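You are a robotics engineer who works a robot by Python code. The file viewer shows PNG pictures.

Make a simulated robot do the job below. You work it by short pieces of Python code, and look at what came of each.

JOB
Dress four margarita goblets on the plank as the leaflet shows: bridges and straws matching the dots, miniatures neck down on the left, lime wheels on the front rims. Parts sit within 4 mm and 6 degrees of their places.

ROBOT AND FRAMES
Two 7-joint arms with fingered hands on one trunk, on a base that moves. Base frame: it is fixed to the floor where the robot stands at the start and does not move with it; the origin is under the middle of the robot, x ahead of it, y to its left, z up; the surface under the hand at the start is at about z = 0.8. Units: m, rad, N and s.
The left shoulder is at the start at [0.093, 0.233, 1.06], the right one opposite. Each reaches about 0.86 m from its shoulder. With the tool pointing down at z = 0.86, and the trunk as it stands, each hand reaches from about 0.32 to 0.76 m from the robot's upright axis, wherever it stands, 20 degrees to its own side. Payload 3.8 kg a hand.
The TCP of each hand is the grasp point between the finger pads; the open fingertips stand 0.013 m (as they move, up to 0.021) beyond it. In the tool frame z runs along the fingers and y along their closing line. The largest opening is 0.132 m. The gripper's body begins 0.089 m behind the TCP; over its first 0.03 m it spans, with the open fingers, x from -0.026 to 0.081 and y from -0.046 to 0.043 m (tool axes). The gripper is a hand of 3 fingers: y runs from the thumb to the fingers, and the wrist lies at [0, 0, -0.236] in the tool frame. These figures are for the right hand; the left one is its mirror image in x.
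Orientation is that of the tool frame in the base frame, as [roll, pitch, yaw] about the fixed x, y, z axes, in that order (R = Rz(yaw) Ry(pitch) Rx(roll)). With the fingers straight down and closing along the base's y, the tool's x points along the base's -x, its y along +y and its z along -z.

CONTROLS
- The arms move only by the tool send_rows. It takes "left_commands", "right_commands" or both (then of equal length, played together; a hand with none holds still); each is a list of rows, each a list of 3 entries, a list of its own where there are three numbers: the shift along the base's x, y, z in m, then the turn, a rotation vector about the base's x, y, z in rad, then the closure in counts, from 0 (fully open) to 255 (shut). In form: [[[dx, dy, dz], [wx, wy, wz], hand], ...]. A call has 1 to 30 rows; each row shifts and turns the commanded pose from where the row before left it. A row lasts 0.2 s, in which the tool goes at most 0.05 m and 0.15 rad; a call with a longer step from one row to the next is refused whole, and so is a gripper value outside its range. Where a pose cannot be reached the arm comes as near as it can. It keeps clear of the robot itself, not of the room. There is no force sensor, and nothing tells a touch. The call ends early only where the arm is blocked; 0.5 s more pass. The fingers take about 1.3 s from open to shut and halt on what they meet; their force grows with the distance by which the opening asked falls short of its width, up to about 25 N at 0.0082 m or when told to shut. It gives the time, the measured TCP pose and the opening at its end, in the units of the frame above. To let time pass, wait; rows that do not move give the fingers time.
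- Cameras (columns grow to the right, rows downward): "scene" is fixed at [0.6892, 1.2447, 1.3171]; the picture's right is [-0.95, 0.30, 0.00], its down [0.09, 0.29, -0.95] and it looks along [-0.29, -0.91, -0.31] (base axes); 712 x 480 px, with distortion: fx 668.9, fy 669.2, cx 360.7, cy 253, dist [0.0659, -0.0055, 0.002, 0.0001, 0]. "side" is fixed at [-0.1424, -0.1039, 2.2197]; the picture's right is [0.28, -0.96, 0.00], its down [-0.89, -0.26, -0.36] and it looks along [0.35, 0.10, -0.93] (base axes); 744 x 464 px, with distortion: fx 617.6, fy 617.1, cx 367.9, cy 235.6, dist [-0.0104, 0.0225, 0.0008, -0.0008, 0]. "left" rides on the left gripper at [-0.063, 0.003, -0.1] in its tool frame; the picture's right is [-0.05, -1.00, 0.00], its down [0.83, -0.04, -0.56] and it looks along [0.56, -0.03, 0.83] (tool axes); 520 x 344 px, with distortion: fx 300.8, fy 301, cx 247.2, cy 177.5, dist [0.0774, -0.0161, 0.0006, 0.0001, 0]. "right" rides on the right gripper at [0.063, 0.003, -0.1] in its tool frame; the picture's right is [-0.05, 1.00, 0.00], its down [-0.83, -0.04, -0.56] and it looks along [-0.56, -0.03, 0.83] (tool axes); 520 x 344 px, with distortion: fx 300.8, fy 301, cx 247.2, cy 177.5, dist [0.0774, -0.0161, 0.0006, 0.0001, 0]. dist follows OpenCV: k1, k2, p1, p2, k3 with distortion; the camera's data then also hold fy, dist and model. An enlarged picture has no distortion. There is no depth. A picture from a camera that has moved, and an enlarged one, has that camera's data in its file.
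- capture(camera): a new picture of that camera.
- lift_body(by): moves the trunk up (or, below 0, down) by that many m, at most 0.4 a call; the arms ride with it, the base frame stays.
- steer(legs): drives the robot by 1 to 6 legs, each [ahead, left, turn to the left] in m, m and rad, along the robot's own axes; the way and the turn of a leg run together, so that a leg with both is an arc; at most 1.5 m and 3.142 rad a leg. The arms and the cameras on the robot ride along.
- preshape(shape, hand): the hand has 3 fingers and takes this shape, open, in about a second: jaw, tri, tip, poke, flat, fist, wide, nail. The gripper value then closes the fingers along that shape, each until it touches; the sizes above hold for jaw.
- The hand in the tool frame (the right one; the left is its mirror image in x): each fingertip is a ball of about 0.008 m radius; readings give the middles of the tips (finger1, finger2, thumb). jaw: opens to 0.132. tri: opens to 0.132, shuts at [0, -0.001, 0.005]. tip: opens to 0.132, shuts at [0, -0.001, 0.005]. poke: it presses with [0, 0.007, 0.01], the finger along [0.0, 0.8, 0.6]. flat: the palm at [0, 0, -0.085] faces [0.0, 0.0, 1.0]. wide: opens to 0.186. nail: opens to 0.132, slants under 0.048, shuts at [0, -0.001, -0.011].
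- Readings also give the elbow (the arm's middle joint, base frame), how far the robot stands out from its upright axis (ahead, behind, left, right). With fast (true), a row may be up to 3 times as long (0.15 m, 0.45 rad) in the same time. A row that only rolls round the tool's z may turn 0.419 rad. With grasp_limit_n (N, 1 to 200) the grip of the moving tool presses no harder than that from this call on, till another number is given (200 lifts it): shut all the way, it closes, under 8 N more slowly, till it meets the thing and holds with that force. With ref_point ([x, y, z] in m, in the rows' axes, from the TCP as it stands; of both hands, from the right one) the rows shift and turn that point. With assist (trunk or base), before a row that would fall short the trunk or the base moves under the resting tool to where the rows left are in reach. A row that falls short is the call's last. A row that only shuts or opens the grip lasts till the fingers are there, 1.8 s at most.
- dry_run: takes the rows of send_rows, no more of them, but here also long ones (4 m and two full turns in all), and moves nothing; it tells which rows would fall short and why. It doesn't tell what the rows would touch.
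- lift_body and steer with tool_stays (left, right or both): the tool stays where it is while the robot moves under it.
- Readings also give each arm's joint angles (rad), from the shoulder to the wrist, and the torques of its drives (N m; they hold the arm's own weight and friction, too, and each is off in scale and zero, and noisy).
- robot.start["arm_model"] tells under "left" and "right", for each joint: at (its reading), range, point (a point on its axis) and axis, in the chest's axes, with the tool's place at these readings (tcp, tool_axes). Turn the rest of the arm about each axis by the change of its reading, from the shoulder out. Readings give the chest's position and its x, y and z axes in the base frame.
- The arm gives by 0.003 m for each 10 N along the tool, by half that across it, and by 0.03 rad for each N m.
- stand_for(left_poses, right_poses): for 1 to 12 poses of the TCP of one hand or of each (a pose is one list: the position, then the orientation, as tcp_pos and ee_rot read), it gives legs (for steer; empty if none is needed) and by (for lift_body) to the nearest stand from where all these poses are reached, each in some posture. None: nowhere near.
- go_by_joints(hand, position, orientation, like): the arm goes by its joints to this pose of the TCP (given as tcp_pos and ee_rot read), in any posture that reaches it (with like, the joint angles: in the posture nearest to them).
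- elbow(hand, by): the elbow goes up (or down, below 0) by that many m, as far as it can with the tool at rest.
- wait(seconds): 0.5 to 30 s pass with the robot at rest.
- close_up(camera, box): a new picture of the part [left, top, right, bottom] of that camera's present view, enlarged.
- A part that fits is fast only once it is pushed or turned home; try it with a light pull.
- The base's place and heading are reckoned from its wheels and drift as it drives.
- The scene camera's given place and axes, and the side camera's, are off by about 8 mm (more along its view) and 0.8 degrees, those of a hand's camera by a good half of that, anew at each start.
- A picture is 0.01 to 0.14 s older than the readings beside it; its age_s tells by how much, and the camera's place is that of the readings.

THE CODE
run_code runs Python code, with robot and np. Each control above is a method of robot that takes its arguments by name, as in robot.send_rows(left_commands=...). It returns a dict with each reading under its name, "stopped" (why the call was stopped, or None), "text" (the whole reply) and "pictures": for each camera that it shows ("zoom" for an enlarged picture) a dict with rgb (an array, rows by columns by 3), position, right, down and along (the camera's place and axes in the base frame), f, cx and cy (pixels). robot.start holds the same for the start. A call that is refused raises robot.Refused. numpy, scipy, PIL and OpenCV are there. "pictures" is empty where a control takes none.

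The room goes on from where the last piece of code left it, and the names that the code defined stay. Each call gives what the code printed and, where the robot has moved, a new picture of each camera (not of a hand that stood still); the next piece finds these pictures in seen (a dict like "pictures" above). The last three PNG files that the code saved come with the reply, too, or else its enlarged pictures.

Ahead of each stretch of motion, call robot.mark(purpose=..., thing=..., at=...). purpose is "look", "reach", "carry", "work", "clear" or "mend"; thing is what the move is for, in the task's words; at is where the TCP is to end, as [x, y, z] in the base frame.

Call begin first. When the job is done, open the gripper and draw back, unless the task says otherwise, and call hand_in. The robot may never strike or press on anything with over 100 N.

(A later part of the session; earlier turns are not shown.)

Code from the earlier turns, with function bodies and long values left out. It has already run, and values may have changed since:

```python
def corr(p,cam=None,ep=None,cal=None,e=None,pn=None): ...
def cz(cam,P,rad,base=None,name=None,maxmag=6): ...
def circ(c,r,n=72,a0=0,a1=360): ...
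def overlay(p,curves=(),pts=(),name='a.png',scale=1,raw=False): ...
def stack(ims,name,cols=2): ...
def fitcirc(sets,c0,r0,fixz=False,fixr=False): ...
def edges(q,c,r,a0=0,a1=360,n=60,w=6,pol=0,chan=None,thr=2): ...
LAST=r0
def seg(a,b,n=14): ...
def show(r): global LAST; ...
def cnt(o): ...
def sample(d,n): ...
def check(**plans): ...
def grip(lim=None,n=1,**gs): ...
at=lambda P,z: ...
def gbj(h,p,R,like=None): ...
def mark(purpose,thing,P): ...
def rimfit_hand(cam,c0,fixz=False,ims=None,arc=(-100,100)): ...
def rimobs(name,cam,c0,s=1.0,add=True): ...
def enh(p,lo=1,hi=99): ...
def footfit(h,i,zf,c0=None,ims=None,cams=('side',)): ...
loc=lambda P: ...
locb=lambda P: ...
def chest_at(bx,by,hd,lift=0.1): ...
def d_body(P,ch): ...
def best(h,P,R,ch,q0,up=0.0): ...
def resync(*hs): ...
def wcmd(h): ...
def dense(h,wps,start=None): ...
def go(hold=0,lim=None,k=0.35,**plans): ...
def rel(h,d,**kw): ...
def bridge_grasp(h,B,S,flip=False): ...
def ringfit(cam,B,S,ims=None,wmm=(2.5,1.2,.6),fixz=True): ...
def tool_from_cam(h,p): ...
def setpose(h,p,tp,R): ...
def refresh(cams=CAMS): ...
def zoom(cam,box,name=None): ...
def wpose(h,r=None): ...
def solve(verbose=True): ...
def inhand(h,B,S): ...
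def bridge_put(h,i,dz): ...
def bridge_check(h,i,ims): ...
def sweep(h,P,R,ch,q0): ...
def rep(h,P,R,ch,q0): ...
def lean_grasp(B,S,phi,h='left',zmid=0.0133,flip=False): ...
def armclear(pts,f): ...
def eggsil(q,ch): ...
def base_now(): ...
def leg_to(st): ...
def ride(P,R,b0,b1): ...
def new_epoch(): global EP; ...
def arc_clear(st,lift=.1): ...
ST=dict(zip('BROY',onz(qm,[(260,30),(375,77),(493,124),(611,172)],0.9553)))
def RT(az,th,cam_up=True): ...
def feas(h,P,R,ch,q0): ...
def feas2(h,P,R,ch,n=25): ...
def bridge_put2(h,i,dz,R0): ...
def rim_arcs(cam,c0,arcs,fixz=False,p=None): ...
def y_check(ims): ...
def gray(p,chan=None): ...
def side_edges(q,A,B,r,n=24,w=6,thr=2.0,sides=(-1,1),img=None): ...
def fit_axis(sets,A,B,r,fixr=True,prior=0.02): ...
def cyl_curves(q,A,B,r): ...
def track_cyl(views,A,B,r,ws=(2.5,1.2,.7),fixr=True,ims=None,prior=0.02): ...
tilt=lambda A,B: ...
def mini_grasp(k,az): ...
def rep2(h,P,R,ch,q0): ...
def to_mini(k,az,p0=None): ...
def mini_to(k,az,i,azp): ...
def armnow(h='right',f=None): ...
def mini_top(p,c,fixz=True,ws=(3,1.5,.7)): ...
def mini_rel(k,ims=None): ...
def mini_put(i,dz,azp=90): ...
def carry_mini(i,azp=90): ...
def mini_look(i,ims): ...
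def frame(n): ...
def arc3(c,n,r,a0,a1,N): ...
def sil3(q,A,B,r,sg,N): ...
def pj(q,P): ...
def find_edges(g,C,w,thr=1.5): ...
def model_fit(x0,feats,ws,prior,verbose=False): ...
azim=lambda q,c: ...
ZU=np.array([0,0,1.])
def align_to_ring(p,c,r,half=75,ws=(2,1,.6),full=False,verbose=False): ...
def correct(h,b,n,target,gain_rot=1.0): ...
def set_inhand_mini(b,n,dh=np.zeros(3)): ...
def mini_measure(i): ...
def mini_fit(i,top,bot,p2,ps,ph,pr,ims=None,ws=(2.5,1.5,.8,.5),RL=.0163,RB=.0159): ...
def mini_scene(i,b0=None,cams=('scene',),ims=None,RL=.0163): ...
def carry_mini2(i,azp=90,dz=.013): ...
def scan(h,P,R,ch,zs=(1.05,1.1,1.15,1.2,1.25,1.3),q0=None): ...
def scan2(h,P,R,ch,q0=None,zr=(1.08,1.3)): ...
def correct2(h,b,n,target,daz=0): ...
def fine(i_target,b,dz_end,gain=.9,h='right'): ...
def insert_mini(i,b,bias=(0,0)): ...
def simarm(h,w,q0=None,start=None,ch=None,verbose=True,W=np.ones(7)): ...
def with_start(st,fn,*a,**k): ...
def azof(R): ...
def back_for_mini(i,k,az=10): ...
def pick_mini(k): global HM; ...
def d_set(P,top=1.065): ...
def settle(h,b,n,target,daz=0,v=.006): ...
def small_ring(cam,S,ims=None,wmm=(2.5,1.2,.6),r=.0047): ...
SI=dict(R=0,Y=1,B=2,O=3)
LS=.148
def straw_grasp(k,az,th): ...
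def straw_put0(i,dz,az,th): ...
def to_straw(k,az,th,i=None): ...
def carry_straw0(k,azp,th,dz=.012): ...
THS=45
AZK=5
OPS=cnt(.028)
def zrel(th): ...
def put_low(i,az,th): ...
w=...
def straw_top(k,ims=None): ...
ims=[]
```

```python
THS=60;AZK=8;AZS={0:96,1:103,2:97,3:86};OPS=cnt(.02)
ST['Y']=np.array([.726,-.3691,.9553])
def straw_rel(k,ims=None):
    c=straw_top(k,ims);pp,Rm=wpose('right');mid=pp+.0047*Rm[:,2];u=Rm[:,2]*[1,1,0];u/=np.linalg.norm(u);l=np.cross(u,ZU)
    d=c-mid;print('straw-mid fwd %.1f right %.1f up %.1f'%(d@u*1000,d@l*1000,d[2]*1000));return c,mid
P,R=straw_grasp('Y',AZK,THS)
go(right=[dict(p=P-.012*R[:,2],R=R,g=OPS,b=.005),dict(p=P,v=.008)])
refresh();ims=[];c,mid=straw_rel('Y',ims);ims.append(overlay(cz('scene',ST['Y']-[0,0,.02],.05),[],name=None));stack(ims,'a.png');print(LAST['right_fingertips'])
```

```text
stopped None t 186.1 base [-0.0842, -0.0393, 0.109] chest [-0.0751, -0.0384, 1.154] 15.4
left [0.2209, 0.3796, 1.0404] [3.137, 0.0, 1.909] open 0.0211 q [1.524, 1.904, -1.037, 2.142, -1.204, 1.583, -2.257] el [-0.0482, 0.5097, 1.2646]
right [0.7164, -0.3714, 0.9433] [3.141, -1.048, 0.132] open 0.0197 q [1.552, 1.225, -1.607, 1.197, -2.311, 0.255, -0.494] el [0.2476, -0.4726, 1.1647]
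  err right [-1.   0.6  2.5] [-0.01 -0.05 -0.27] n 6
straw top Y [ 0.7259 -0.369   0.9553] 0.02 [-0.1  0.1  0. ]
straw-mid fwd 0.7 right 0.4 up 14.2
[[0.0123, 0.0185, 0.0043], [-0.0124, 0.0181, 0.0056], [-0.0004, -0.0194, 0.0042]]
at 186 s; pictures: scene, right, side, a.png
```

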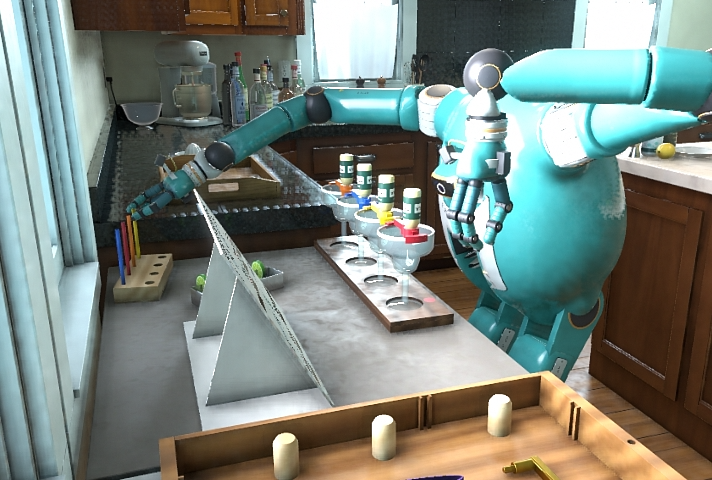

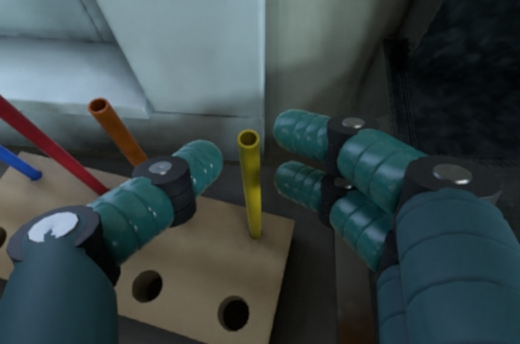

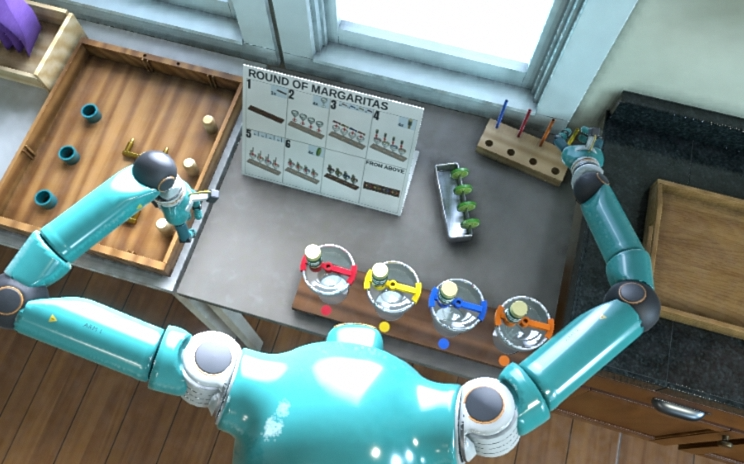

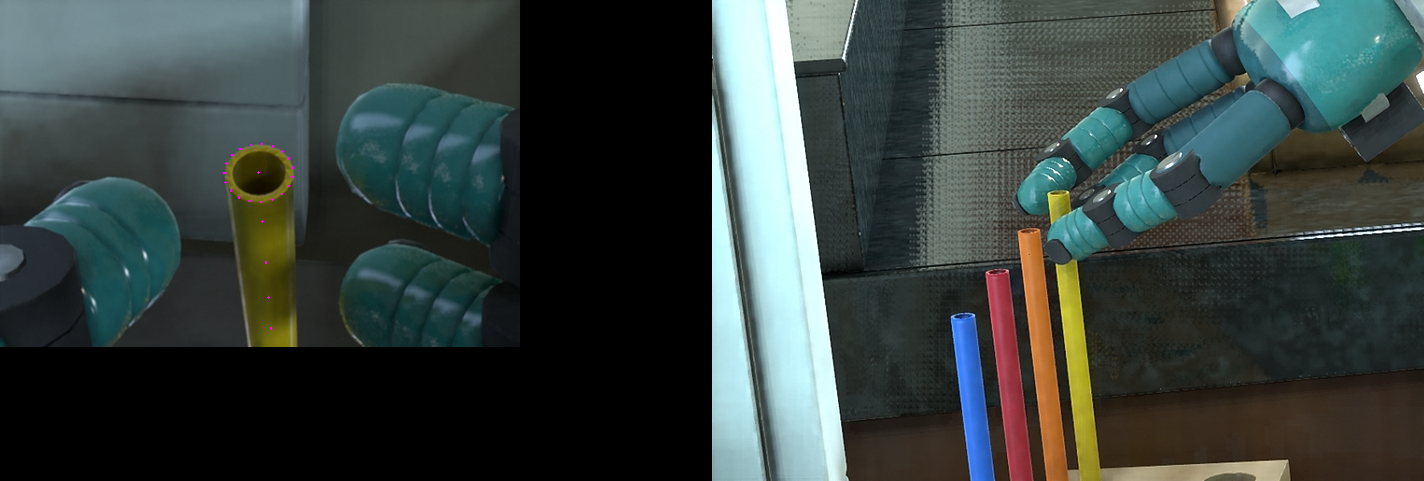

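```python
go(right=[rel('right',[.0003,0,-.003],v=.004)])
refresh();ims=[];c,mid=straw_rel('Y',ims)
if np.linalg.norm((c-mid)[:2])<.0016:
    grip(lim=4,right=249);refresh();c,mid=straw_rel('Y',ims)
    ims.append(overlay(cz('right',ST['Y']-[0,0,.02],.035),[],name=None))
ims.append(overlay(cz('scene',ST['Y']-[0,0,.05],.075),[seg(at(ST['Y'],.8345),ST['Y'],10)],name=None));stack(ims,'a.png')
```

```text
stopped None t 186.7 base [-0.0842, -0.0393, 0.109] chest [-0.0751, -0.0382, 1.154] 15.4
left [0.2209, 0.3798, 1.0404] [3.137, 0.0, 1.909] open 0.0211 q [1.524, 1.904, -1.037, 2.142, -1.204, 1.583, -2.257] el [-0.0482, 0.5097, 1.2646]
right [0.7179, -0.3702, 0.9388] [3.139, -1.047, 0.136] open 0.0198 q [1.538, 1.22, -1.597, 1.192, -2.325, 0.253, -0.489] el [0.2442, -0.4705, 1.1647]
  err right [0.5 1.6 0.1] [-0.07  0.02 -0.05] n 1
straw top Y [ 0.7264 -0.3683  0.9553] 0.02 [0.4 0.8 0. ]
straw-mid fwd 0.1 right 0.6 up 18.9
stopped None t 187.8 base [-0.0842, -0.0393, 0.109] chest [-0.075, -0.0382, 1.154] 15.4
left [0.2209, 0.3798, 1.0404] [3.137, 0.0, 1.909] open 0.0211 q [1.524, 1.904, -1.037, 2.142, -1.204, 1.583, -2.257] el [-0.0482, 0.5097, 1.2646]
right [0.718, -0.3702, 0.939] [3.138, -1.049, 0.133] open 0.0036 q [1.538, 1.22, -1.595, 1.192, -2.325, 0.255, -0.489] el [0.2442, -0.4705, 1.1647]
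right [[0.0128, 0.0095, 0.0048], [-0.0116, 0.01, 0.006], [0.0001, -0.0105, 0.0036]]
straw top Y [ 0.7268 -0.3686  0.9553] 0.02 [0.8 0.5 0. ]
straw-mid fwd 0.4 right 1.0 up 18.7
at 188 s; pictures: scene, right, side, a.png
```

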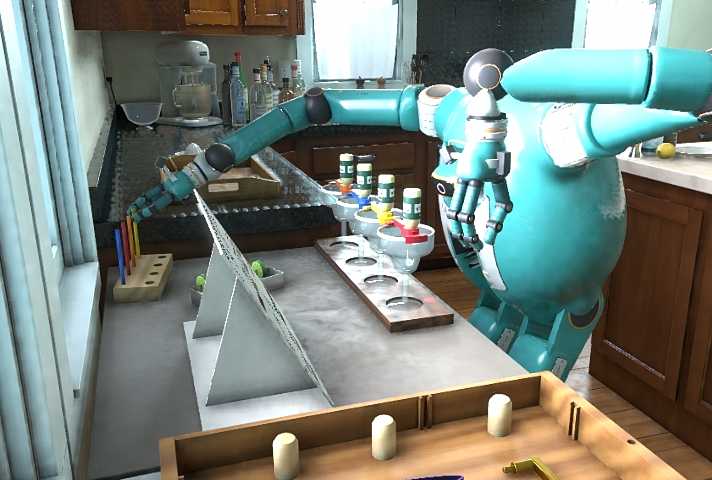

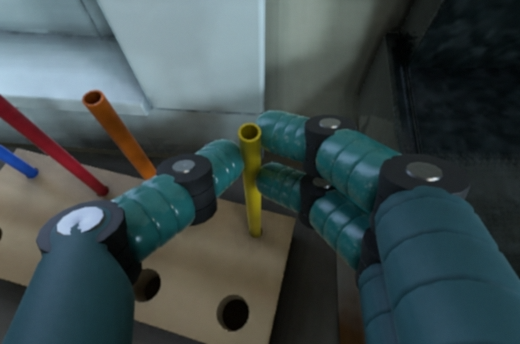

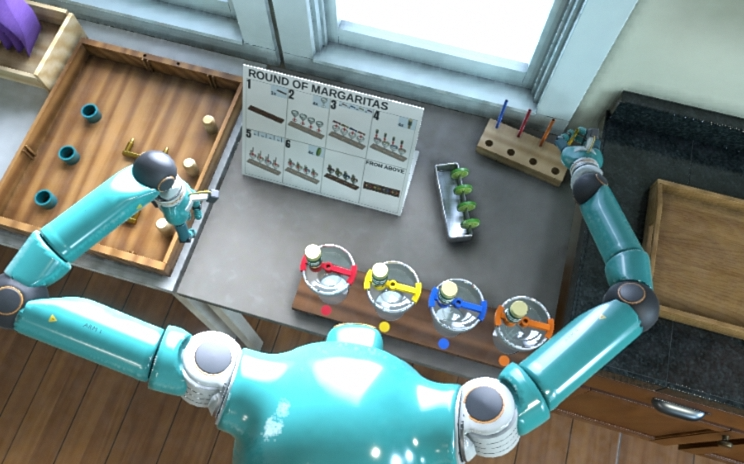

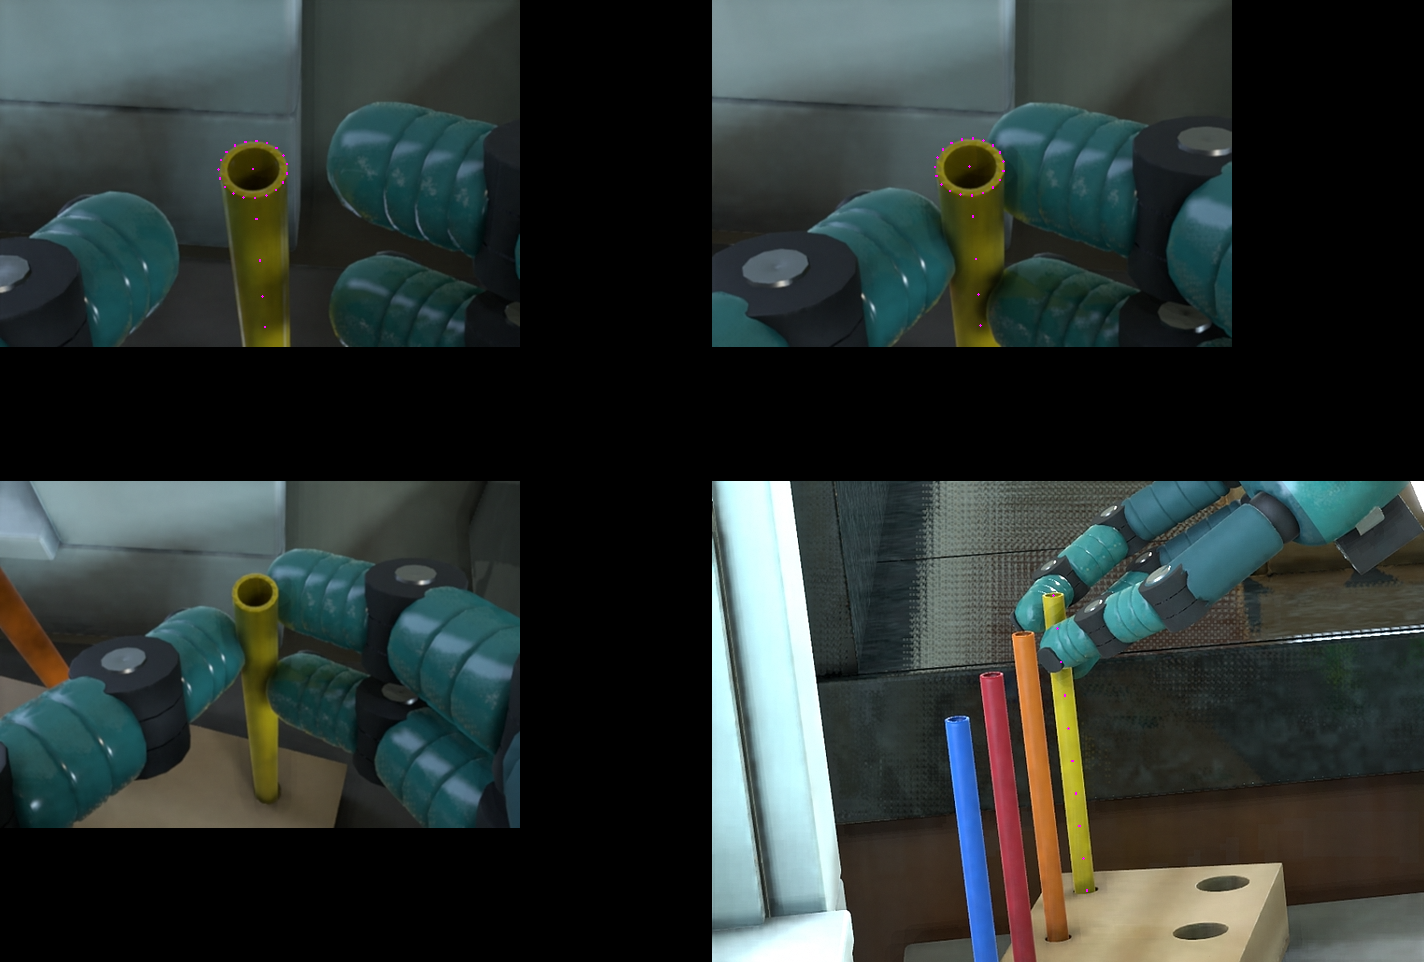

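```python
def straw_fit(top,bot,cams=('right','scene'),ims=None,shift=None,ws=(2.5,1.2,.6),rng_={'right':(.045,.14),'scene':(.04,.115),'side':(.05,.14)},useend=False,L=None):
    "top centre and axis of a held straw; distances in rng_ are from the top"
    L=L or LS;F=[];Q={}
    def ax(x):
        n=np.r_[x[3:5],L];n=n/np.linalg.norm(n);return x[:3],n
    def cam(c,P,r):
        p=cz(c,P,r,maxmag=8) if c!='right' else cz(c,P,r);q=dict(corr(p))
        if c=='right' and shift is not None: q['position']=q['position']-shift
        return q,gray(p)
    n0=(top-bot)/np.linalg.norm(top-bot)
    for c in cams:
        a,b=rng_[c];q,g=cam(c,top-n0*((a+b)/2 if c!='scene' else b/2),.03 if c=='right' else b/2+.012 if c=='scene' else .04);Q[c]=q
        for sg in(1,-1): F.append((q,g,lambda x,q,sg=sg,a=a,b=b:sil3(q,ax(x)[0]-a*ax(x)[1],ax(x)[0]-b*ax(x)[1],.004,sg,24),1))
        if c=='scene':
            az=azim(q,top);F.append((q,g,lambda x,q,az=az:arc3(ax(x)[0],ax(x)[1],.004,az+130,az+230,8),1))
        if c=='right' and useend:
            az=azim(q,bot);F.append((q,g,lambda x,q,az=az:arc3(ax(x)[0]-L*ax(x)[1],ax(x)[1],.004,az-60,az+60,14),1))
    q,g=cam('right',top,.015);Q['top']=q;az=azim(q,top)+180
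    F.append((q,g,lambda x,q,az=az:arc3(ax(x)[0],ax(x)[1],.004,az-100,az+40,20),1))
    F.append((q,g,lambda x,q,az=az:arc3(ax(x)[0],ax(x)[1],.003,az-180,az+180,24),.7))
    x=model_fit(np.r_[top,(top-bot)[:2]*L/np.linalg.norm(top-bot)],F,ws,np.array([.003,.003,.003,.006,.006]),True);t,n=ax(x)
    if ims is not None:
        for q in Q.values(): ims.append(overlay(q,[fn(x,qq)[::2] for qq,g,fn,w in F if qq is q]+[arc3(t-L*n,n,.004,0,360,16)],name=None,raw=True))
    return t,n
def inhand_straw():
    pp,Rm=wpose('right');t=pp+Rm@HS['top'];n=Rm@HS['n'];return t,n
def set_hs(t,n):
    pp,Rm=wpose('right');HS['top']=Rm.T@(t-pp);HS['n']=Rm.T@n;print('HS',(HS['top']*1000).round(1),HS['n'].round(4),'tilt',np.degrees(n[:2]).round(2))
HS={};t,n=straw_fit(c,c-[0,0,LS],rng_={'right':(.045,.11),'scene':(.04,.115)});set_hs(t,n)
mark('carry','yellow straw to the yellow bridge',put_low(1,AZS[1],THS))
go(k=0,right=[rel('right',[0,0,.015],v=.008)])
refresh();t,n=inhand_straw();ims=[];t,n=straw_fit(t,t-LS*n,ims=ims,rng_={'right':(.045,.12),'scene':(.04,.125)});print(t);set_hs(t,n);stack(ims,'a.png')
```

```text
res [(24, 0.01), (24, 0.01), (24, 0.01), (24, 0.01), (8, 0.4), (20, 0.02), (24, 0.04)]
HS [16.5  1.  -4.8] [ 0.8639  0.0085 -0.5036] tilt [-0.26 -0.45]
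stopped None t 188.9 base [-0.0842, -0.0393, 0.109] chest [-0.0751, -0.0383, 1.154] 15.4
left [0.2209, 0.3798, 1.0403] [3.137, 0.0, 1.909] open 0.0211 q [1.524, 1.904, -1.037, 2.142, -1.206, 1.583, -2.257] el [-0.0482, 0.5097, 1.2646]
right [0.7174, -0.3704, 0.9536] [3.139, -1.049, 0.133] open 0.0027 q [1.58, 1.237, -1.623, 1.213, -2.272, 0.267, -0.522] el [0.2449, -0.4744, 1.1749]
  err right [-0.2  0.8 -0.1] [-0.03 -0.1  -0.2 ] n 3
   res [(23, 0.03), (24, 0.01), (24, 0.01), (24, 0.0), (8, 0.07), (20, 0.04), (24, 0.03)]
[ 0.7258 -0.3682  0.9696]
HS [16.3  0.5 -4.3] [ 0.8615 -0.0032 -0.5077] tilt [-0.6   0.18]
at 189 s; pictures: scene, right, side, a.png
```

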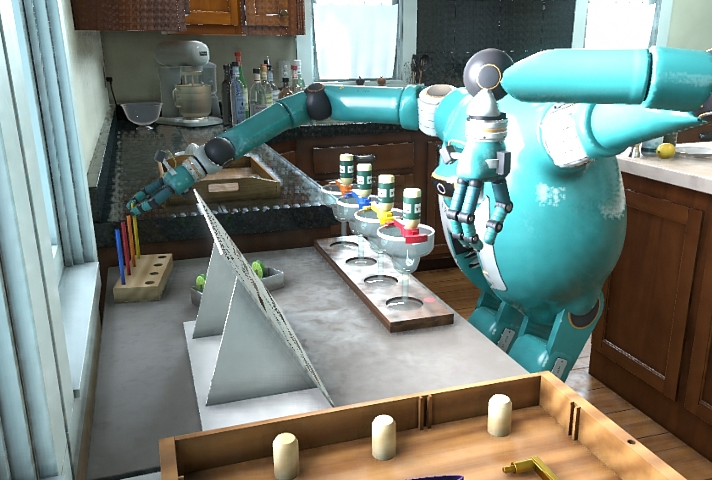

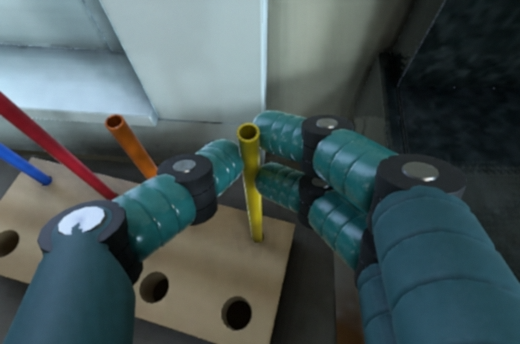

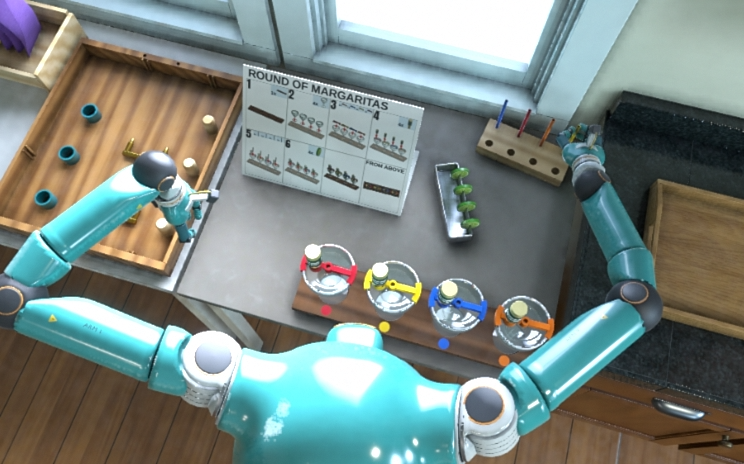

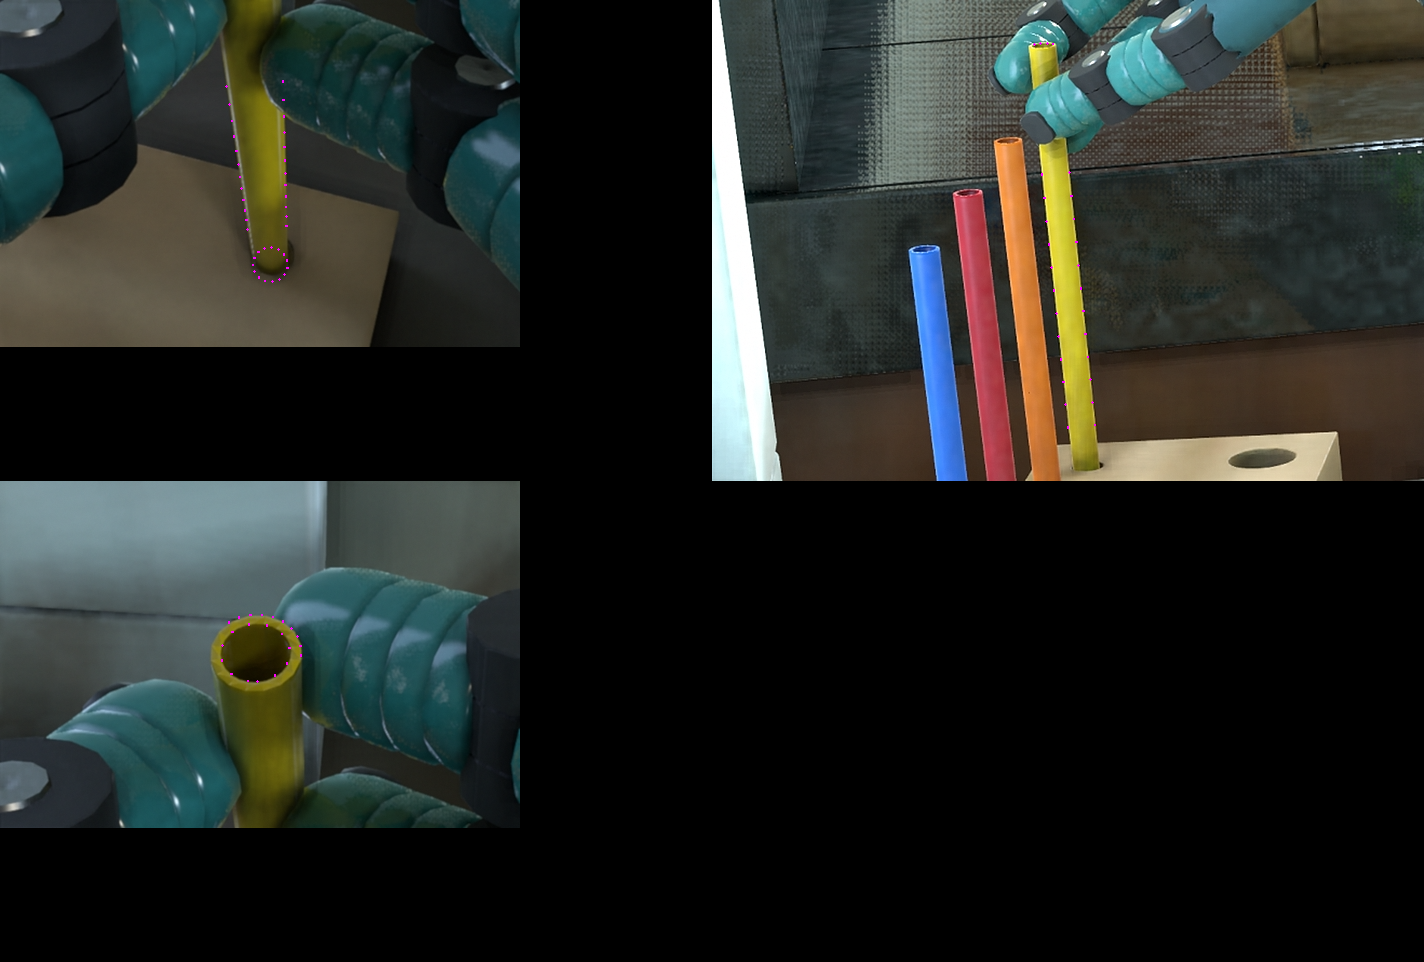

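```python
print(LAST['right_fingertips'])
go(k=0,right=[rel('right',[-.002,0,.005],v=.002)]);print(LAST['right_fingertips'])
refresh();t,n=inhand_straw();ims=[];t,n=straw_fit(t,t-LS*n,ims=ims,rng_={'right':(.06,.13),'scene':(.04,.135)});print(t,t-n*(t[2]-.8345));set_hs(t,n)
ims.append(overlay(cz('right',at(ST['Y'],.8345),.012),[circ(at(ST['Y'],.8345),.0047,20)],name=None));stack(ims,'a.png')
```

```text
[[0.0128, 0.0095, 0.0048], [-0.0116, 0.01, 0.006], [0.0001, -0.0105, 0.0036]]
stopped None t 190.0 base [-0.0842, -0.0393, 0.109] chest [-0.075, -0.0382, 1.154] 15.4
left [0.2209, 0.3798, 1.0403] [3.137, 0.0, 1.909] open 0.0211 q [1.524, 1.904, -1.037, 2.142, -1.206, 1.583, -2.257] el [-0.0482, 0.5097, 1.2646]
right [0.7167, -0.3709, 0.9564] [3.138, -1.049, 0.133] open 0.0028 q [1.59, 1.248, -1.627, 1.227, -2.262, 0.272, -0.529] el [0.2406, -0.4774, 1.1779]
  err right [ 1.2  0.3 -2.3] [-0.06 -0.11 -0.25] n 3
[[0.0128, 0.0095, 0.0048], [-0.0116, 0.01, 0.006], [-0.0004, -0.0101, 0.0039]]
   res [(24, 0.04), (24, 0.05), (24, 0.01), (24, 0.01), (8, 0.37), (20, 0.04), (24, 0.03)]
[ 0.7246 -0.3691  0.9742] [ 0.7272 -0.3688  0.8345]
HS [16.6  0.7 -5.2] [ 0.8572  0.0015 -0.515 ] tilt [-1.06 -0.11]
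at 190 s; pictures: scene, right, side, a.png
```

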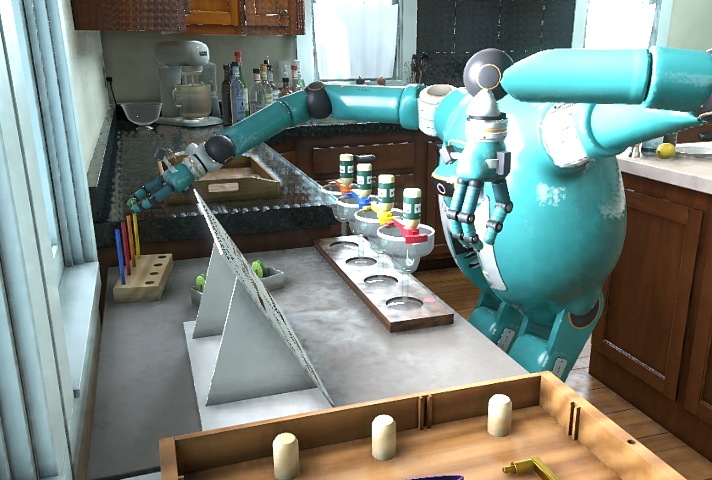

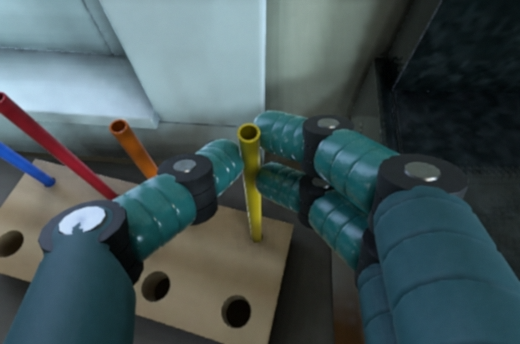

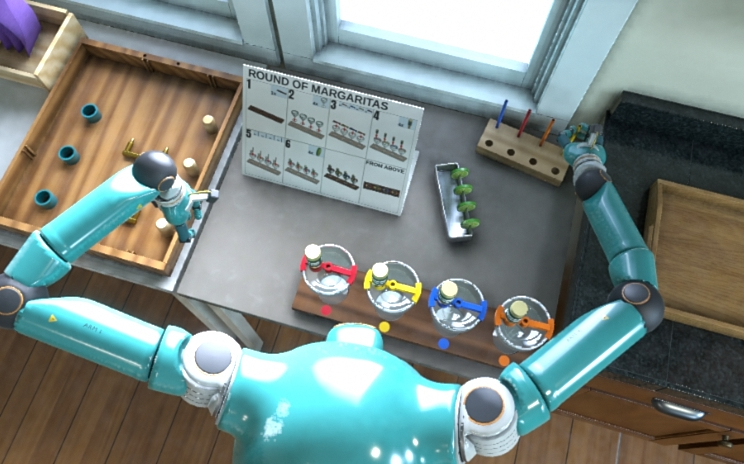

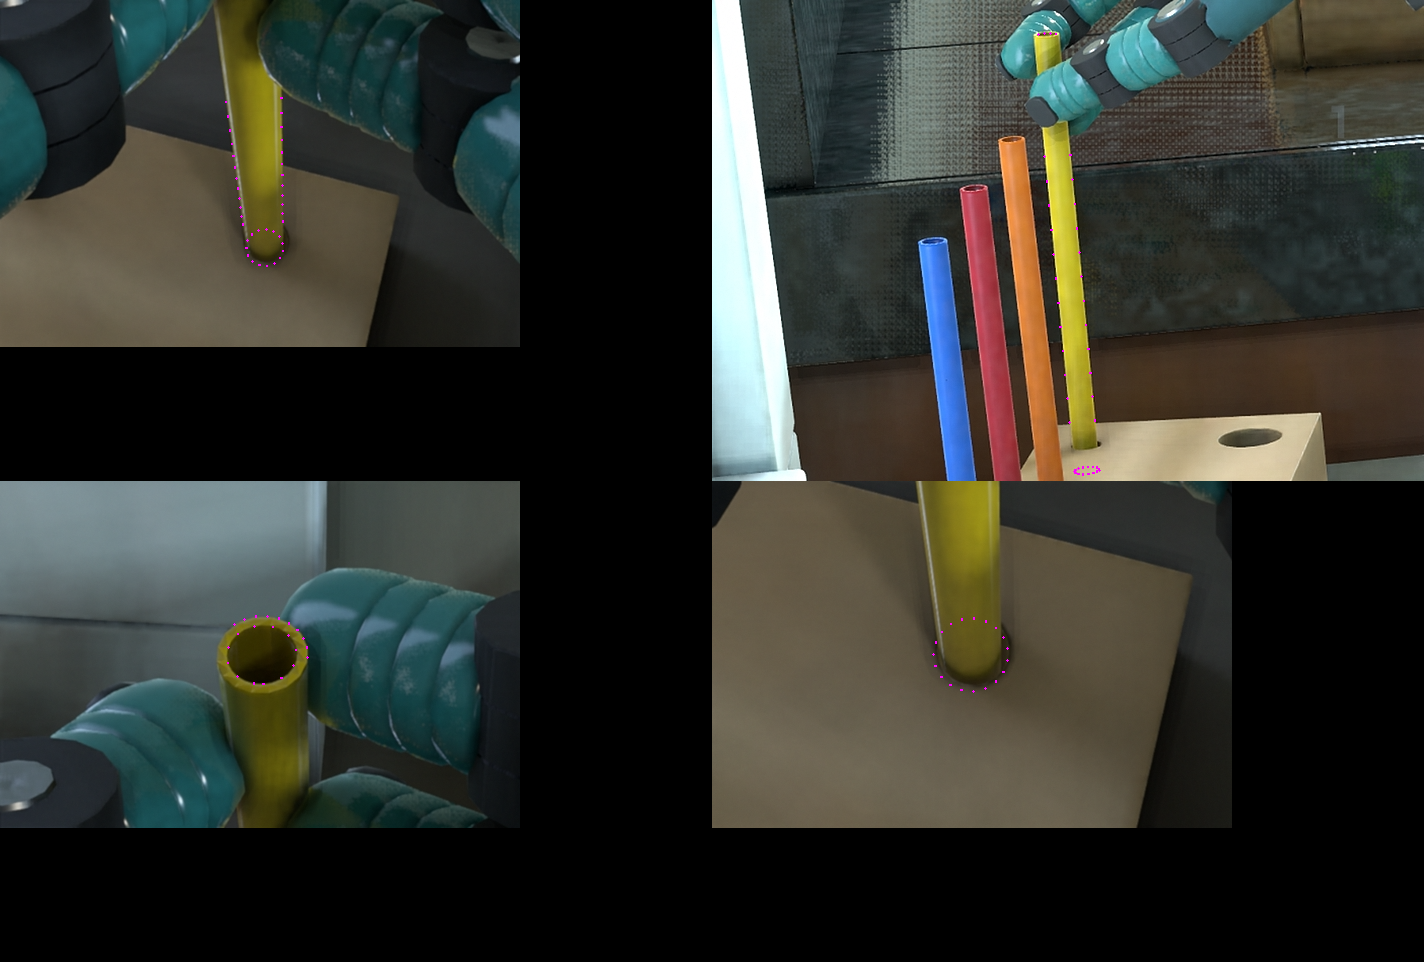

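```python
go(k=0,right=[rel('right',[-.005,-.0007,0],v=.005)]);print(LAST['right_fingertips'])
refresh();t,n=inhand_straw();ims=[];t,n=straw_fit(t,t-LS*n,ims=ims,rng_={'right':(.06,.13),'scene':(.04,.135)},ws=(5,2.5,1.2,.6));print(t,t-n*(t[2]-.8345));set_hs(t,n)
ims.append(overlay(cz('right',at(ST['Y'],.8345),.012),[circ(at(ST['Y'],.8345),.0047,20)],name=None));stack(ims,'a.png')
```

```text
stopped None t 190.9 base [-0.0842, -0.0393, 0.109] chest [-0.075, -0.0382, 1.154] 15.4
left [0.2209, 0.3798, 1.0404] [3.137, 0.0, 1.909] open 0.0211 q [1.524, 1.904, -1.037, 2.142, -1.204, 1.583, -2.257] el [-0.0482, 0.5097, 1.2646]
right [0.7112, -0.3713, 0.9593] [3.138, -1.048, 0.136] open 0.0031 q [1.576, 1.267, -1.604, 1.258, -2.292, 0.286, -0.51] el [0.2406, -0.4801, 1.1792]
  err right [0.7 0.6 0.6] [-0.07 -0.05 -0.08] n 2
[[0.0128, 0.0095, 0.0048], [-0.0116, 0.01, 0.006], [-0.0004, -0.0101, 0.0039]]
code84:7: RuntimeWarning: invalid value encountered in sqrt
  u=(B-A)/np.linalg.norm(B-A);v=A-q['position'];v-=u*(v@u);D=np.linalg.norm(v);v/=D;o=r*(sg*np.cross(u,v)*np.sqrt(1-(r/D)**2)-v*r/D);return seg(A+o,B+o,N)
   res [(24, 0.02), (24, 0.02), (24, 0.02), (24, 0.03), (8, 0.12), (20, 0.01), (24, 0.03)]
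[ 0.7189 -0.3698  0.9751] [ 0.7263 -0.3686  0.8347]
HS [15.9  0.6 -5. ] [ 0.8386  0.0031 -0.5447] tilt [-3.02 -0.49]
at 191 s; pictures: scene, right, side, a.png
```

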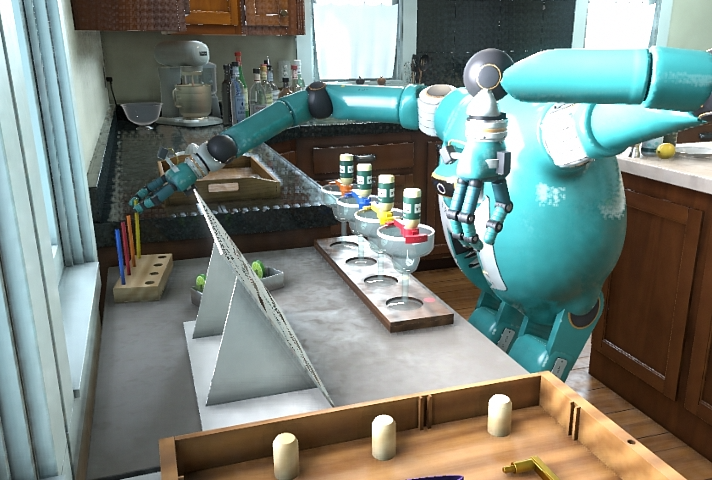

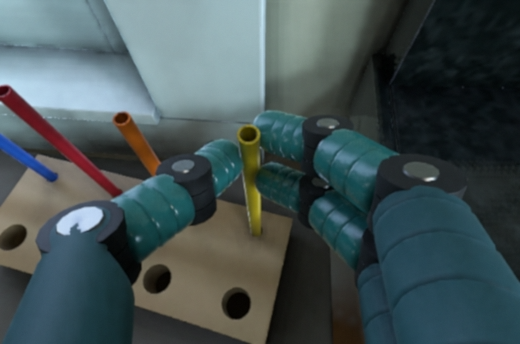

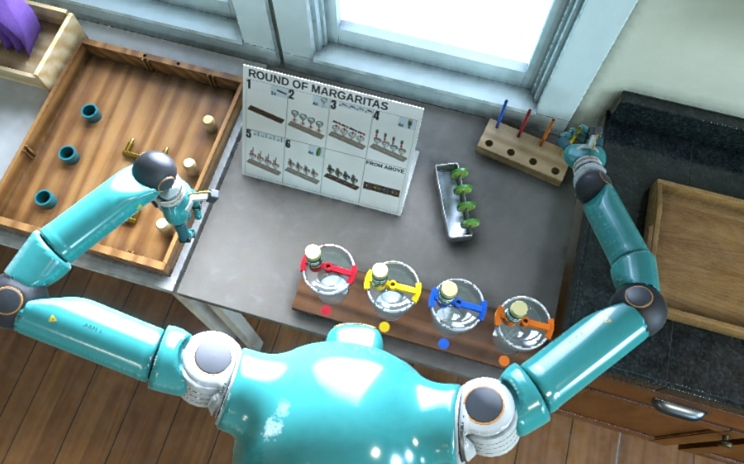

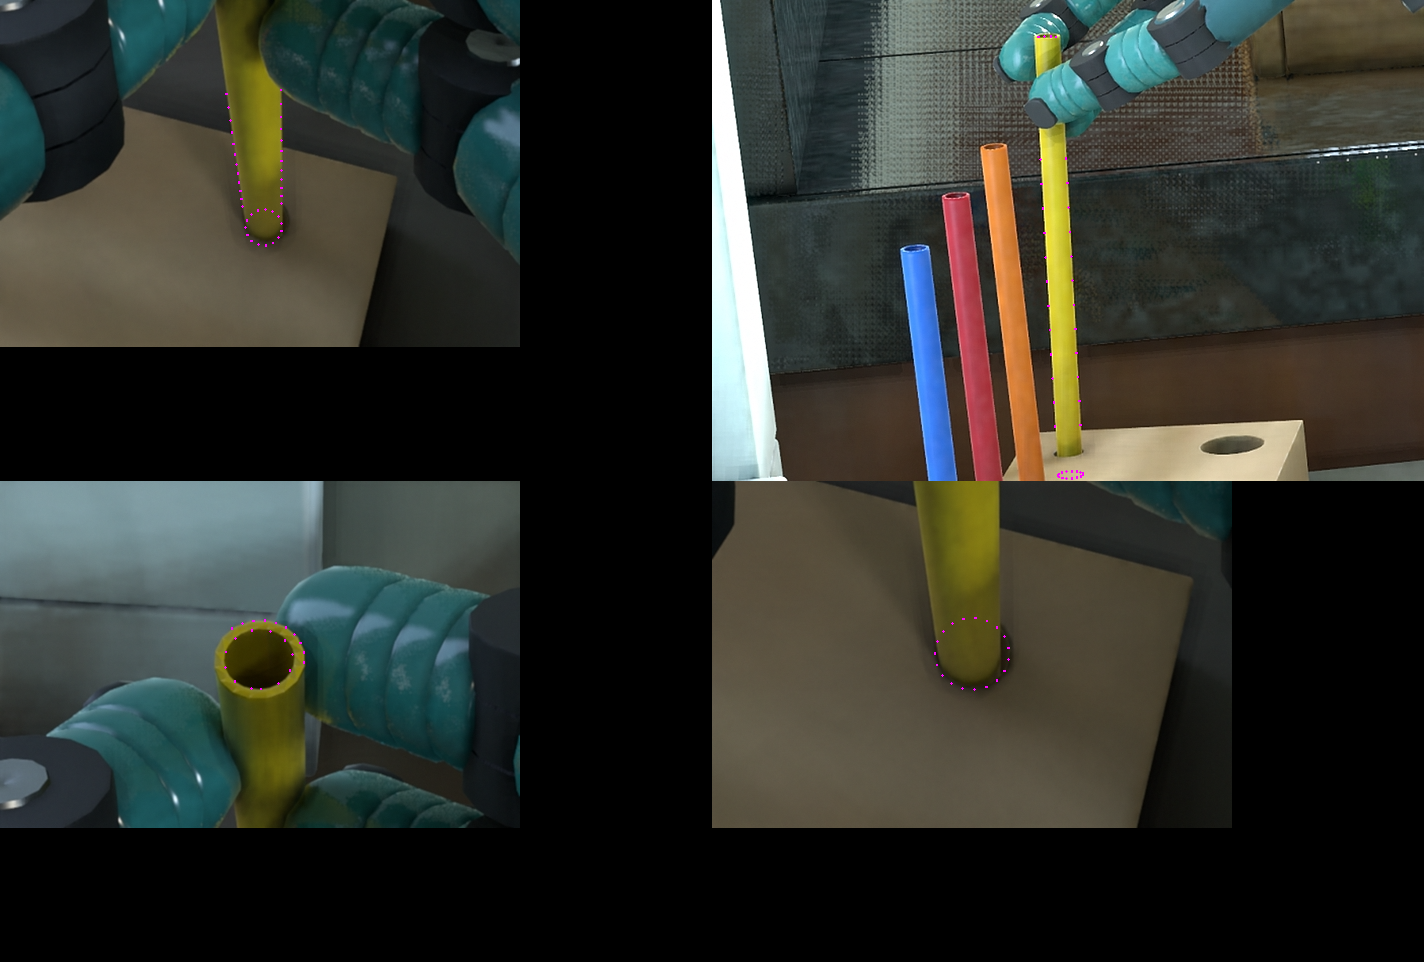

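```python
r=robot.wait(seconds=3);show(r);print(LAST['right_fingertips'])
refresh();t,n=inhand_straw();ims=[];t,n=straw_fit(t,t-LS*n,ims=ims,rng_={'right':(.06,.13),'scene':(.04,.135)});print(t,t-n*(t[2]-.8345));set_hs(t,n)
ims.append(overlay(cz('right',at(ST['Y'],.8345),.012),[circ(at(ST['Y'],.8345),.0047,20)],name=None));stack(ims,'a.png')
```

```text
stopped None t 193.9 base [-0.0842, -0.0393, 0.109] chest [-0.075, -0.0382, 1.154] 15.4
left [0.2209, 0.3798, 1.0404] [3.137, 0.0, 1.909] open 0.0211 q [1.524, 1.904, -1.037, 2.142, -1.204, 1.583, -2.257] el [-0.0482, 0.5097, 1.2646]
right [0.7112, -0.3715, 0.959] [3.14, -1.047, 0.133] open 0.0024 q [1.576, 1.267, -1.606, 1.258, -2.292, 0.286, -0.51] el [0.2406, -0.4801, 1.1792]
[[0.0128, 0.0095, 0.0048], [-0.0116, 0.01, 0.006], [-0.0004, -0.0101, 0.0039]]
   res [(24, 0.04), (24, 0.05), (24, 0.01), (24, 0.02), (8, 0.12), (20, 0.02), (24, 0.04)]
[ 0.7192 -0.3701  0.9747] [ 0.7268 -0.3688  0.8347]
HS [15.9  0.8 -4.8] [ 0.8373  0.003  -0.5467] tilt [-3.11 -0.54]
at 194 s; pictures: scene, side, a.png
```

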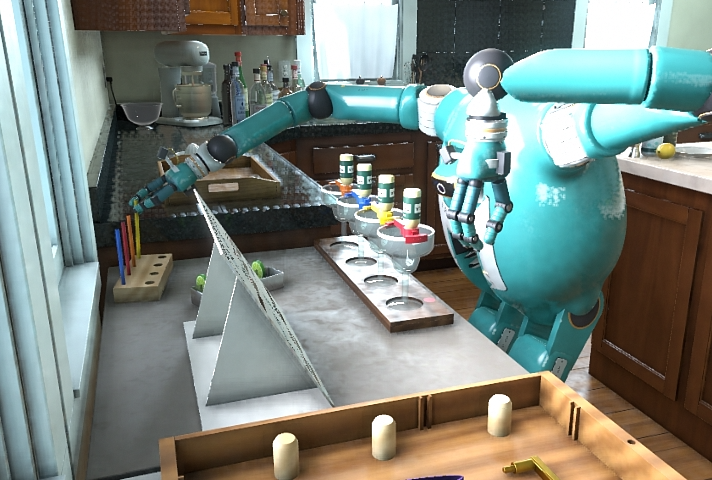

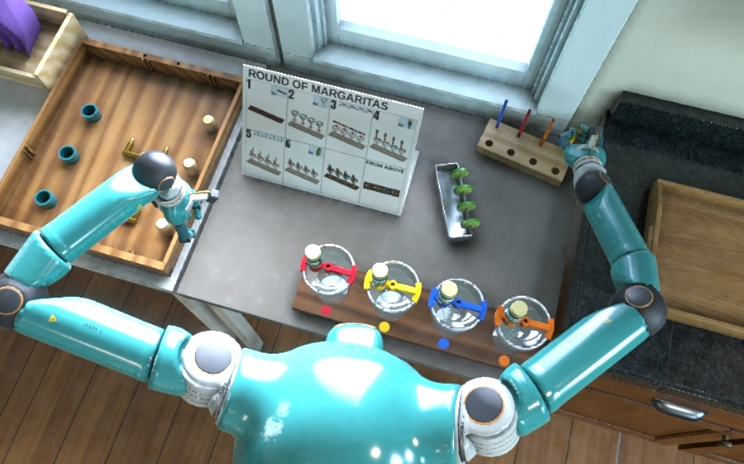

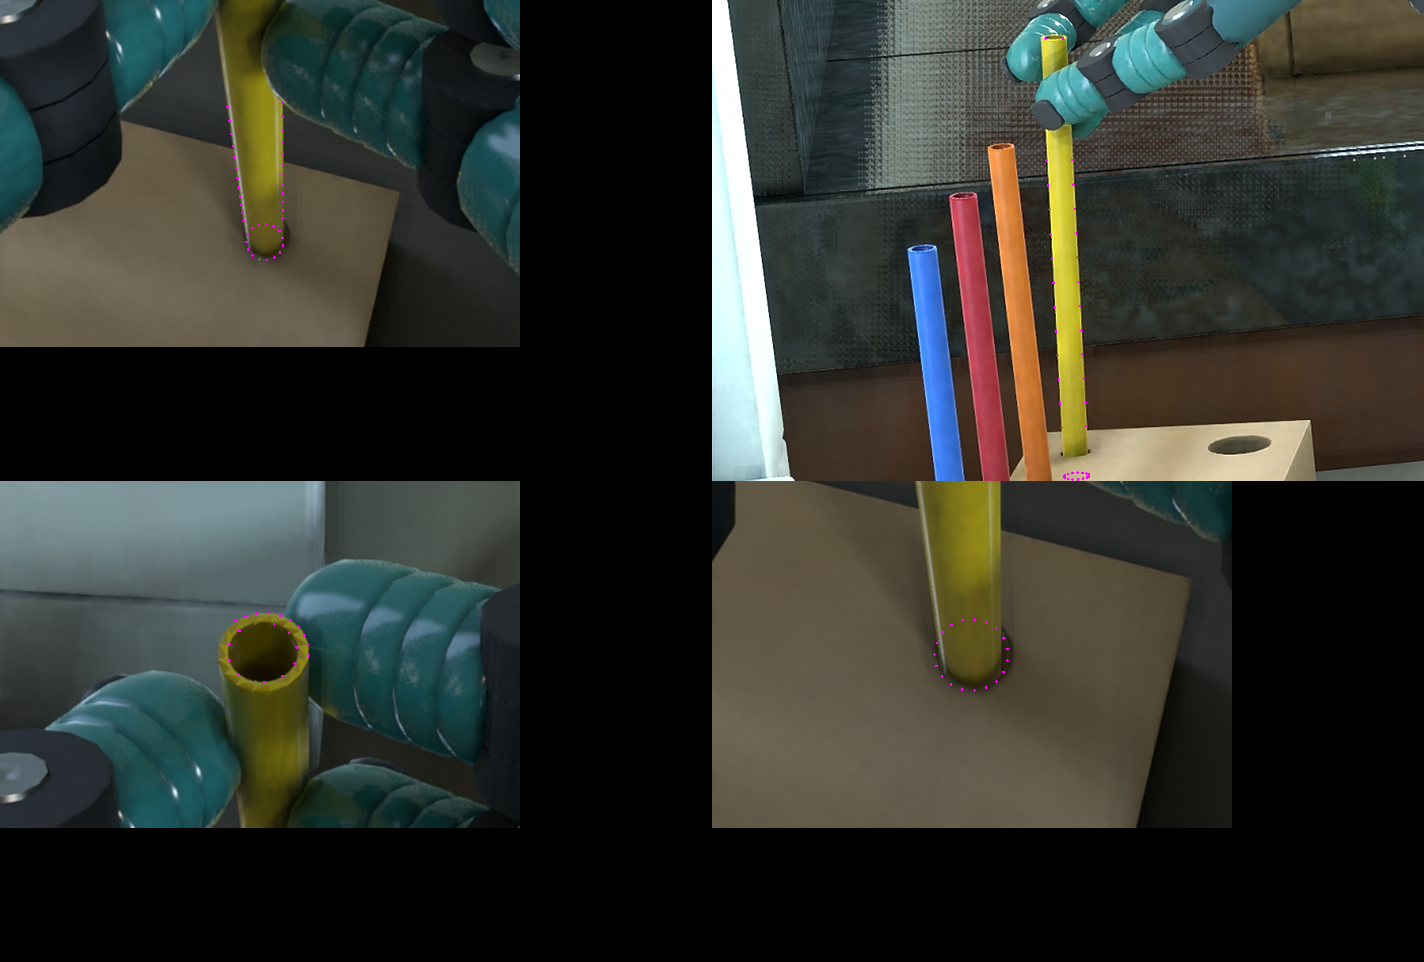

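```python
go(k=0,right=[rel('right',[-.001,0,.014],v=.008,b=.004),rel('right',[-.02,0,.04],v=.016)])
refresh();t,n=inhand_straw();ims=[];t,n=straw_fit(t,t-LS*n,ims=ims,rng_={'right':(.06,.14),'scene':(.04,.14)});print(t);set_hs(t,n)
bot=t-LS*n
ims.append(overlay(cz('scene',bot,.012,maxmag=10),[arc3(t-L_*n,n,.004,0,360,16) for L_ in(.144,.148,.152)],name=None));ims.append(overlay(cz('right',bot,.012),[arc3(bot,n,.004,0,360,16)],name=None));stack(ims,'a.png')
```

```text
stopped None t 195.2 base [-0.0842, -0.0393, 0.109] chest [-0.075, -0.0382, 1.154] 15.4
left [0.2209, 0.3798, 1.0403] [3.137, 0.0, 1.909] open 0.0211 q [1.524, 1.904, -1.037, 2.142, -1.204, 1.583, -2.257] el [-0.0482, 0.5097, 1.2646]
right [0.6907, -0.3713, 0.9982] [3.14, -1.047, 0.133] open 0.0023 q [1.642, 1.37, -1.604, 1.403, -2.244, 0.361, -0.541] el [0.2195, -0.4998, 1.2034]
  err right [ 0.2  0.5 -0.5] [-0.02  0.02 -0.15] n 5
   res [(24, 0.05), (24, 0.08), (24, 0.08), (24, 0.09), (8, 0.16), (20, 0.05), (24, 0.03)]
[ 0.6982 -0.3698  1.0145]
HS [15.5  1.1 -4.8] [ 0.8201  0.0215 -0.5718] tilt [-4.7 -1.8]
at 195 s; pictures: scene, right, side, a.png
```

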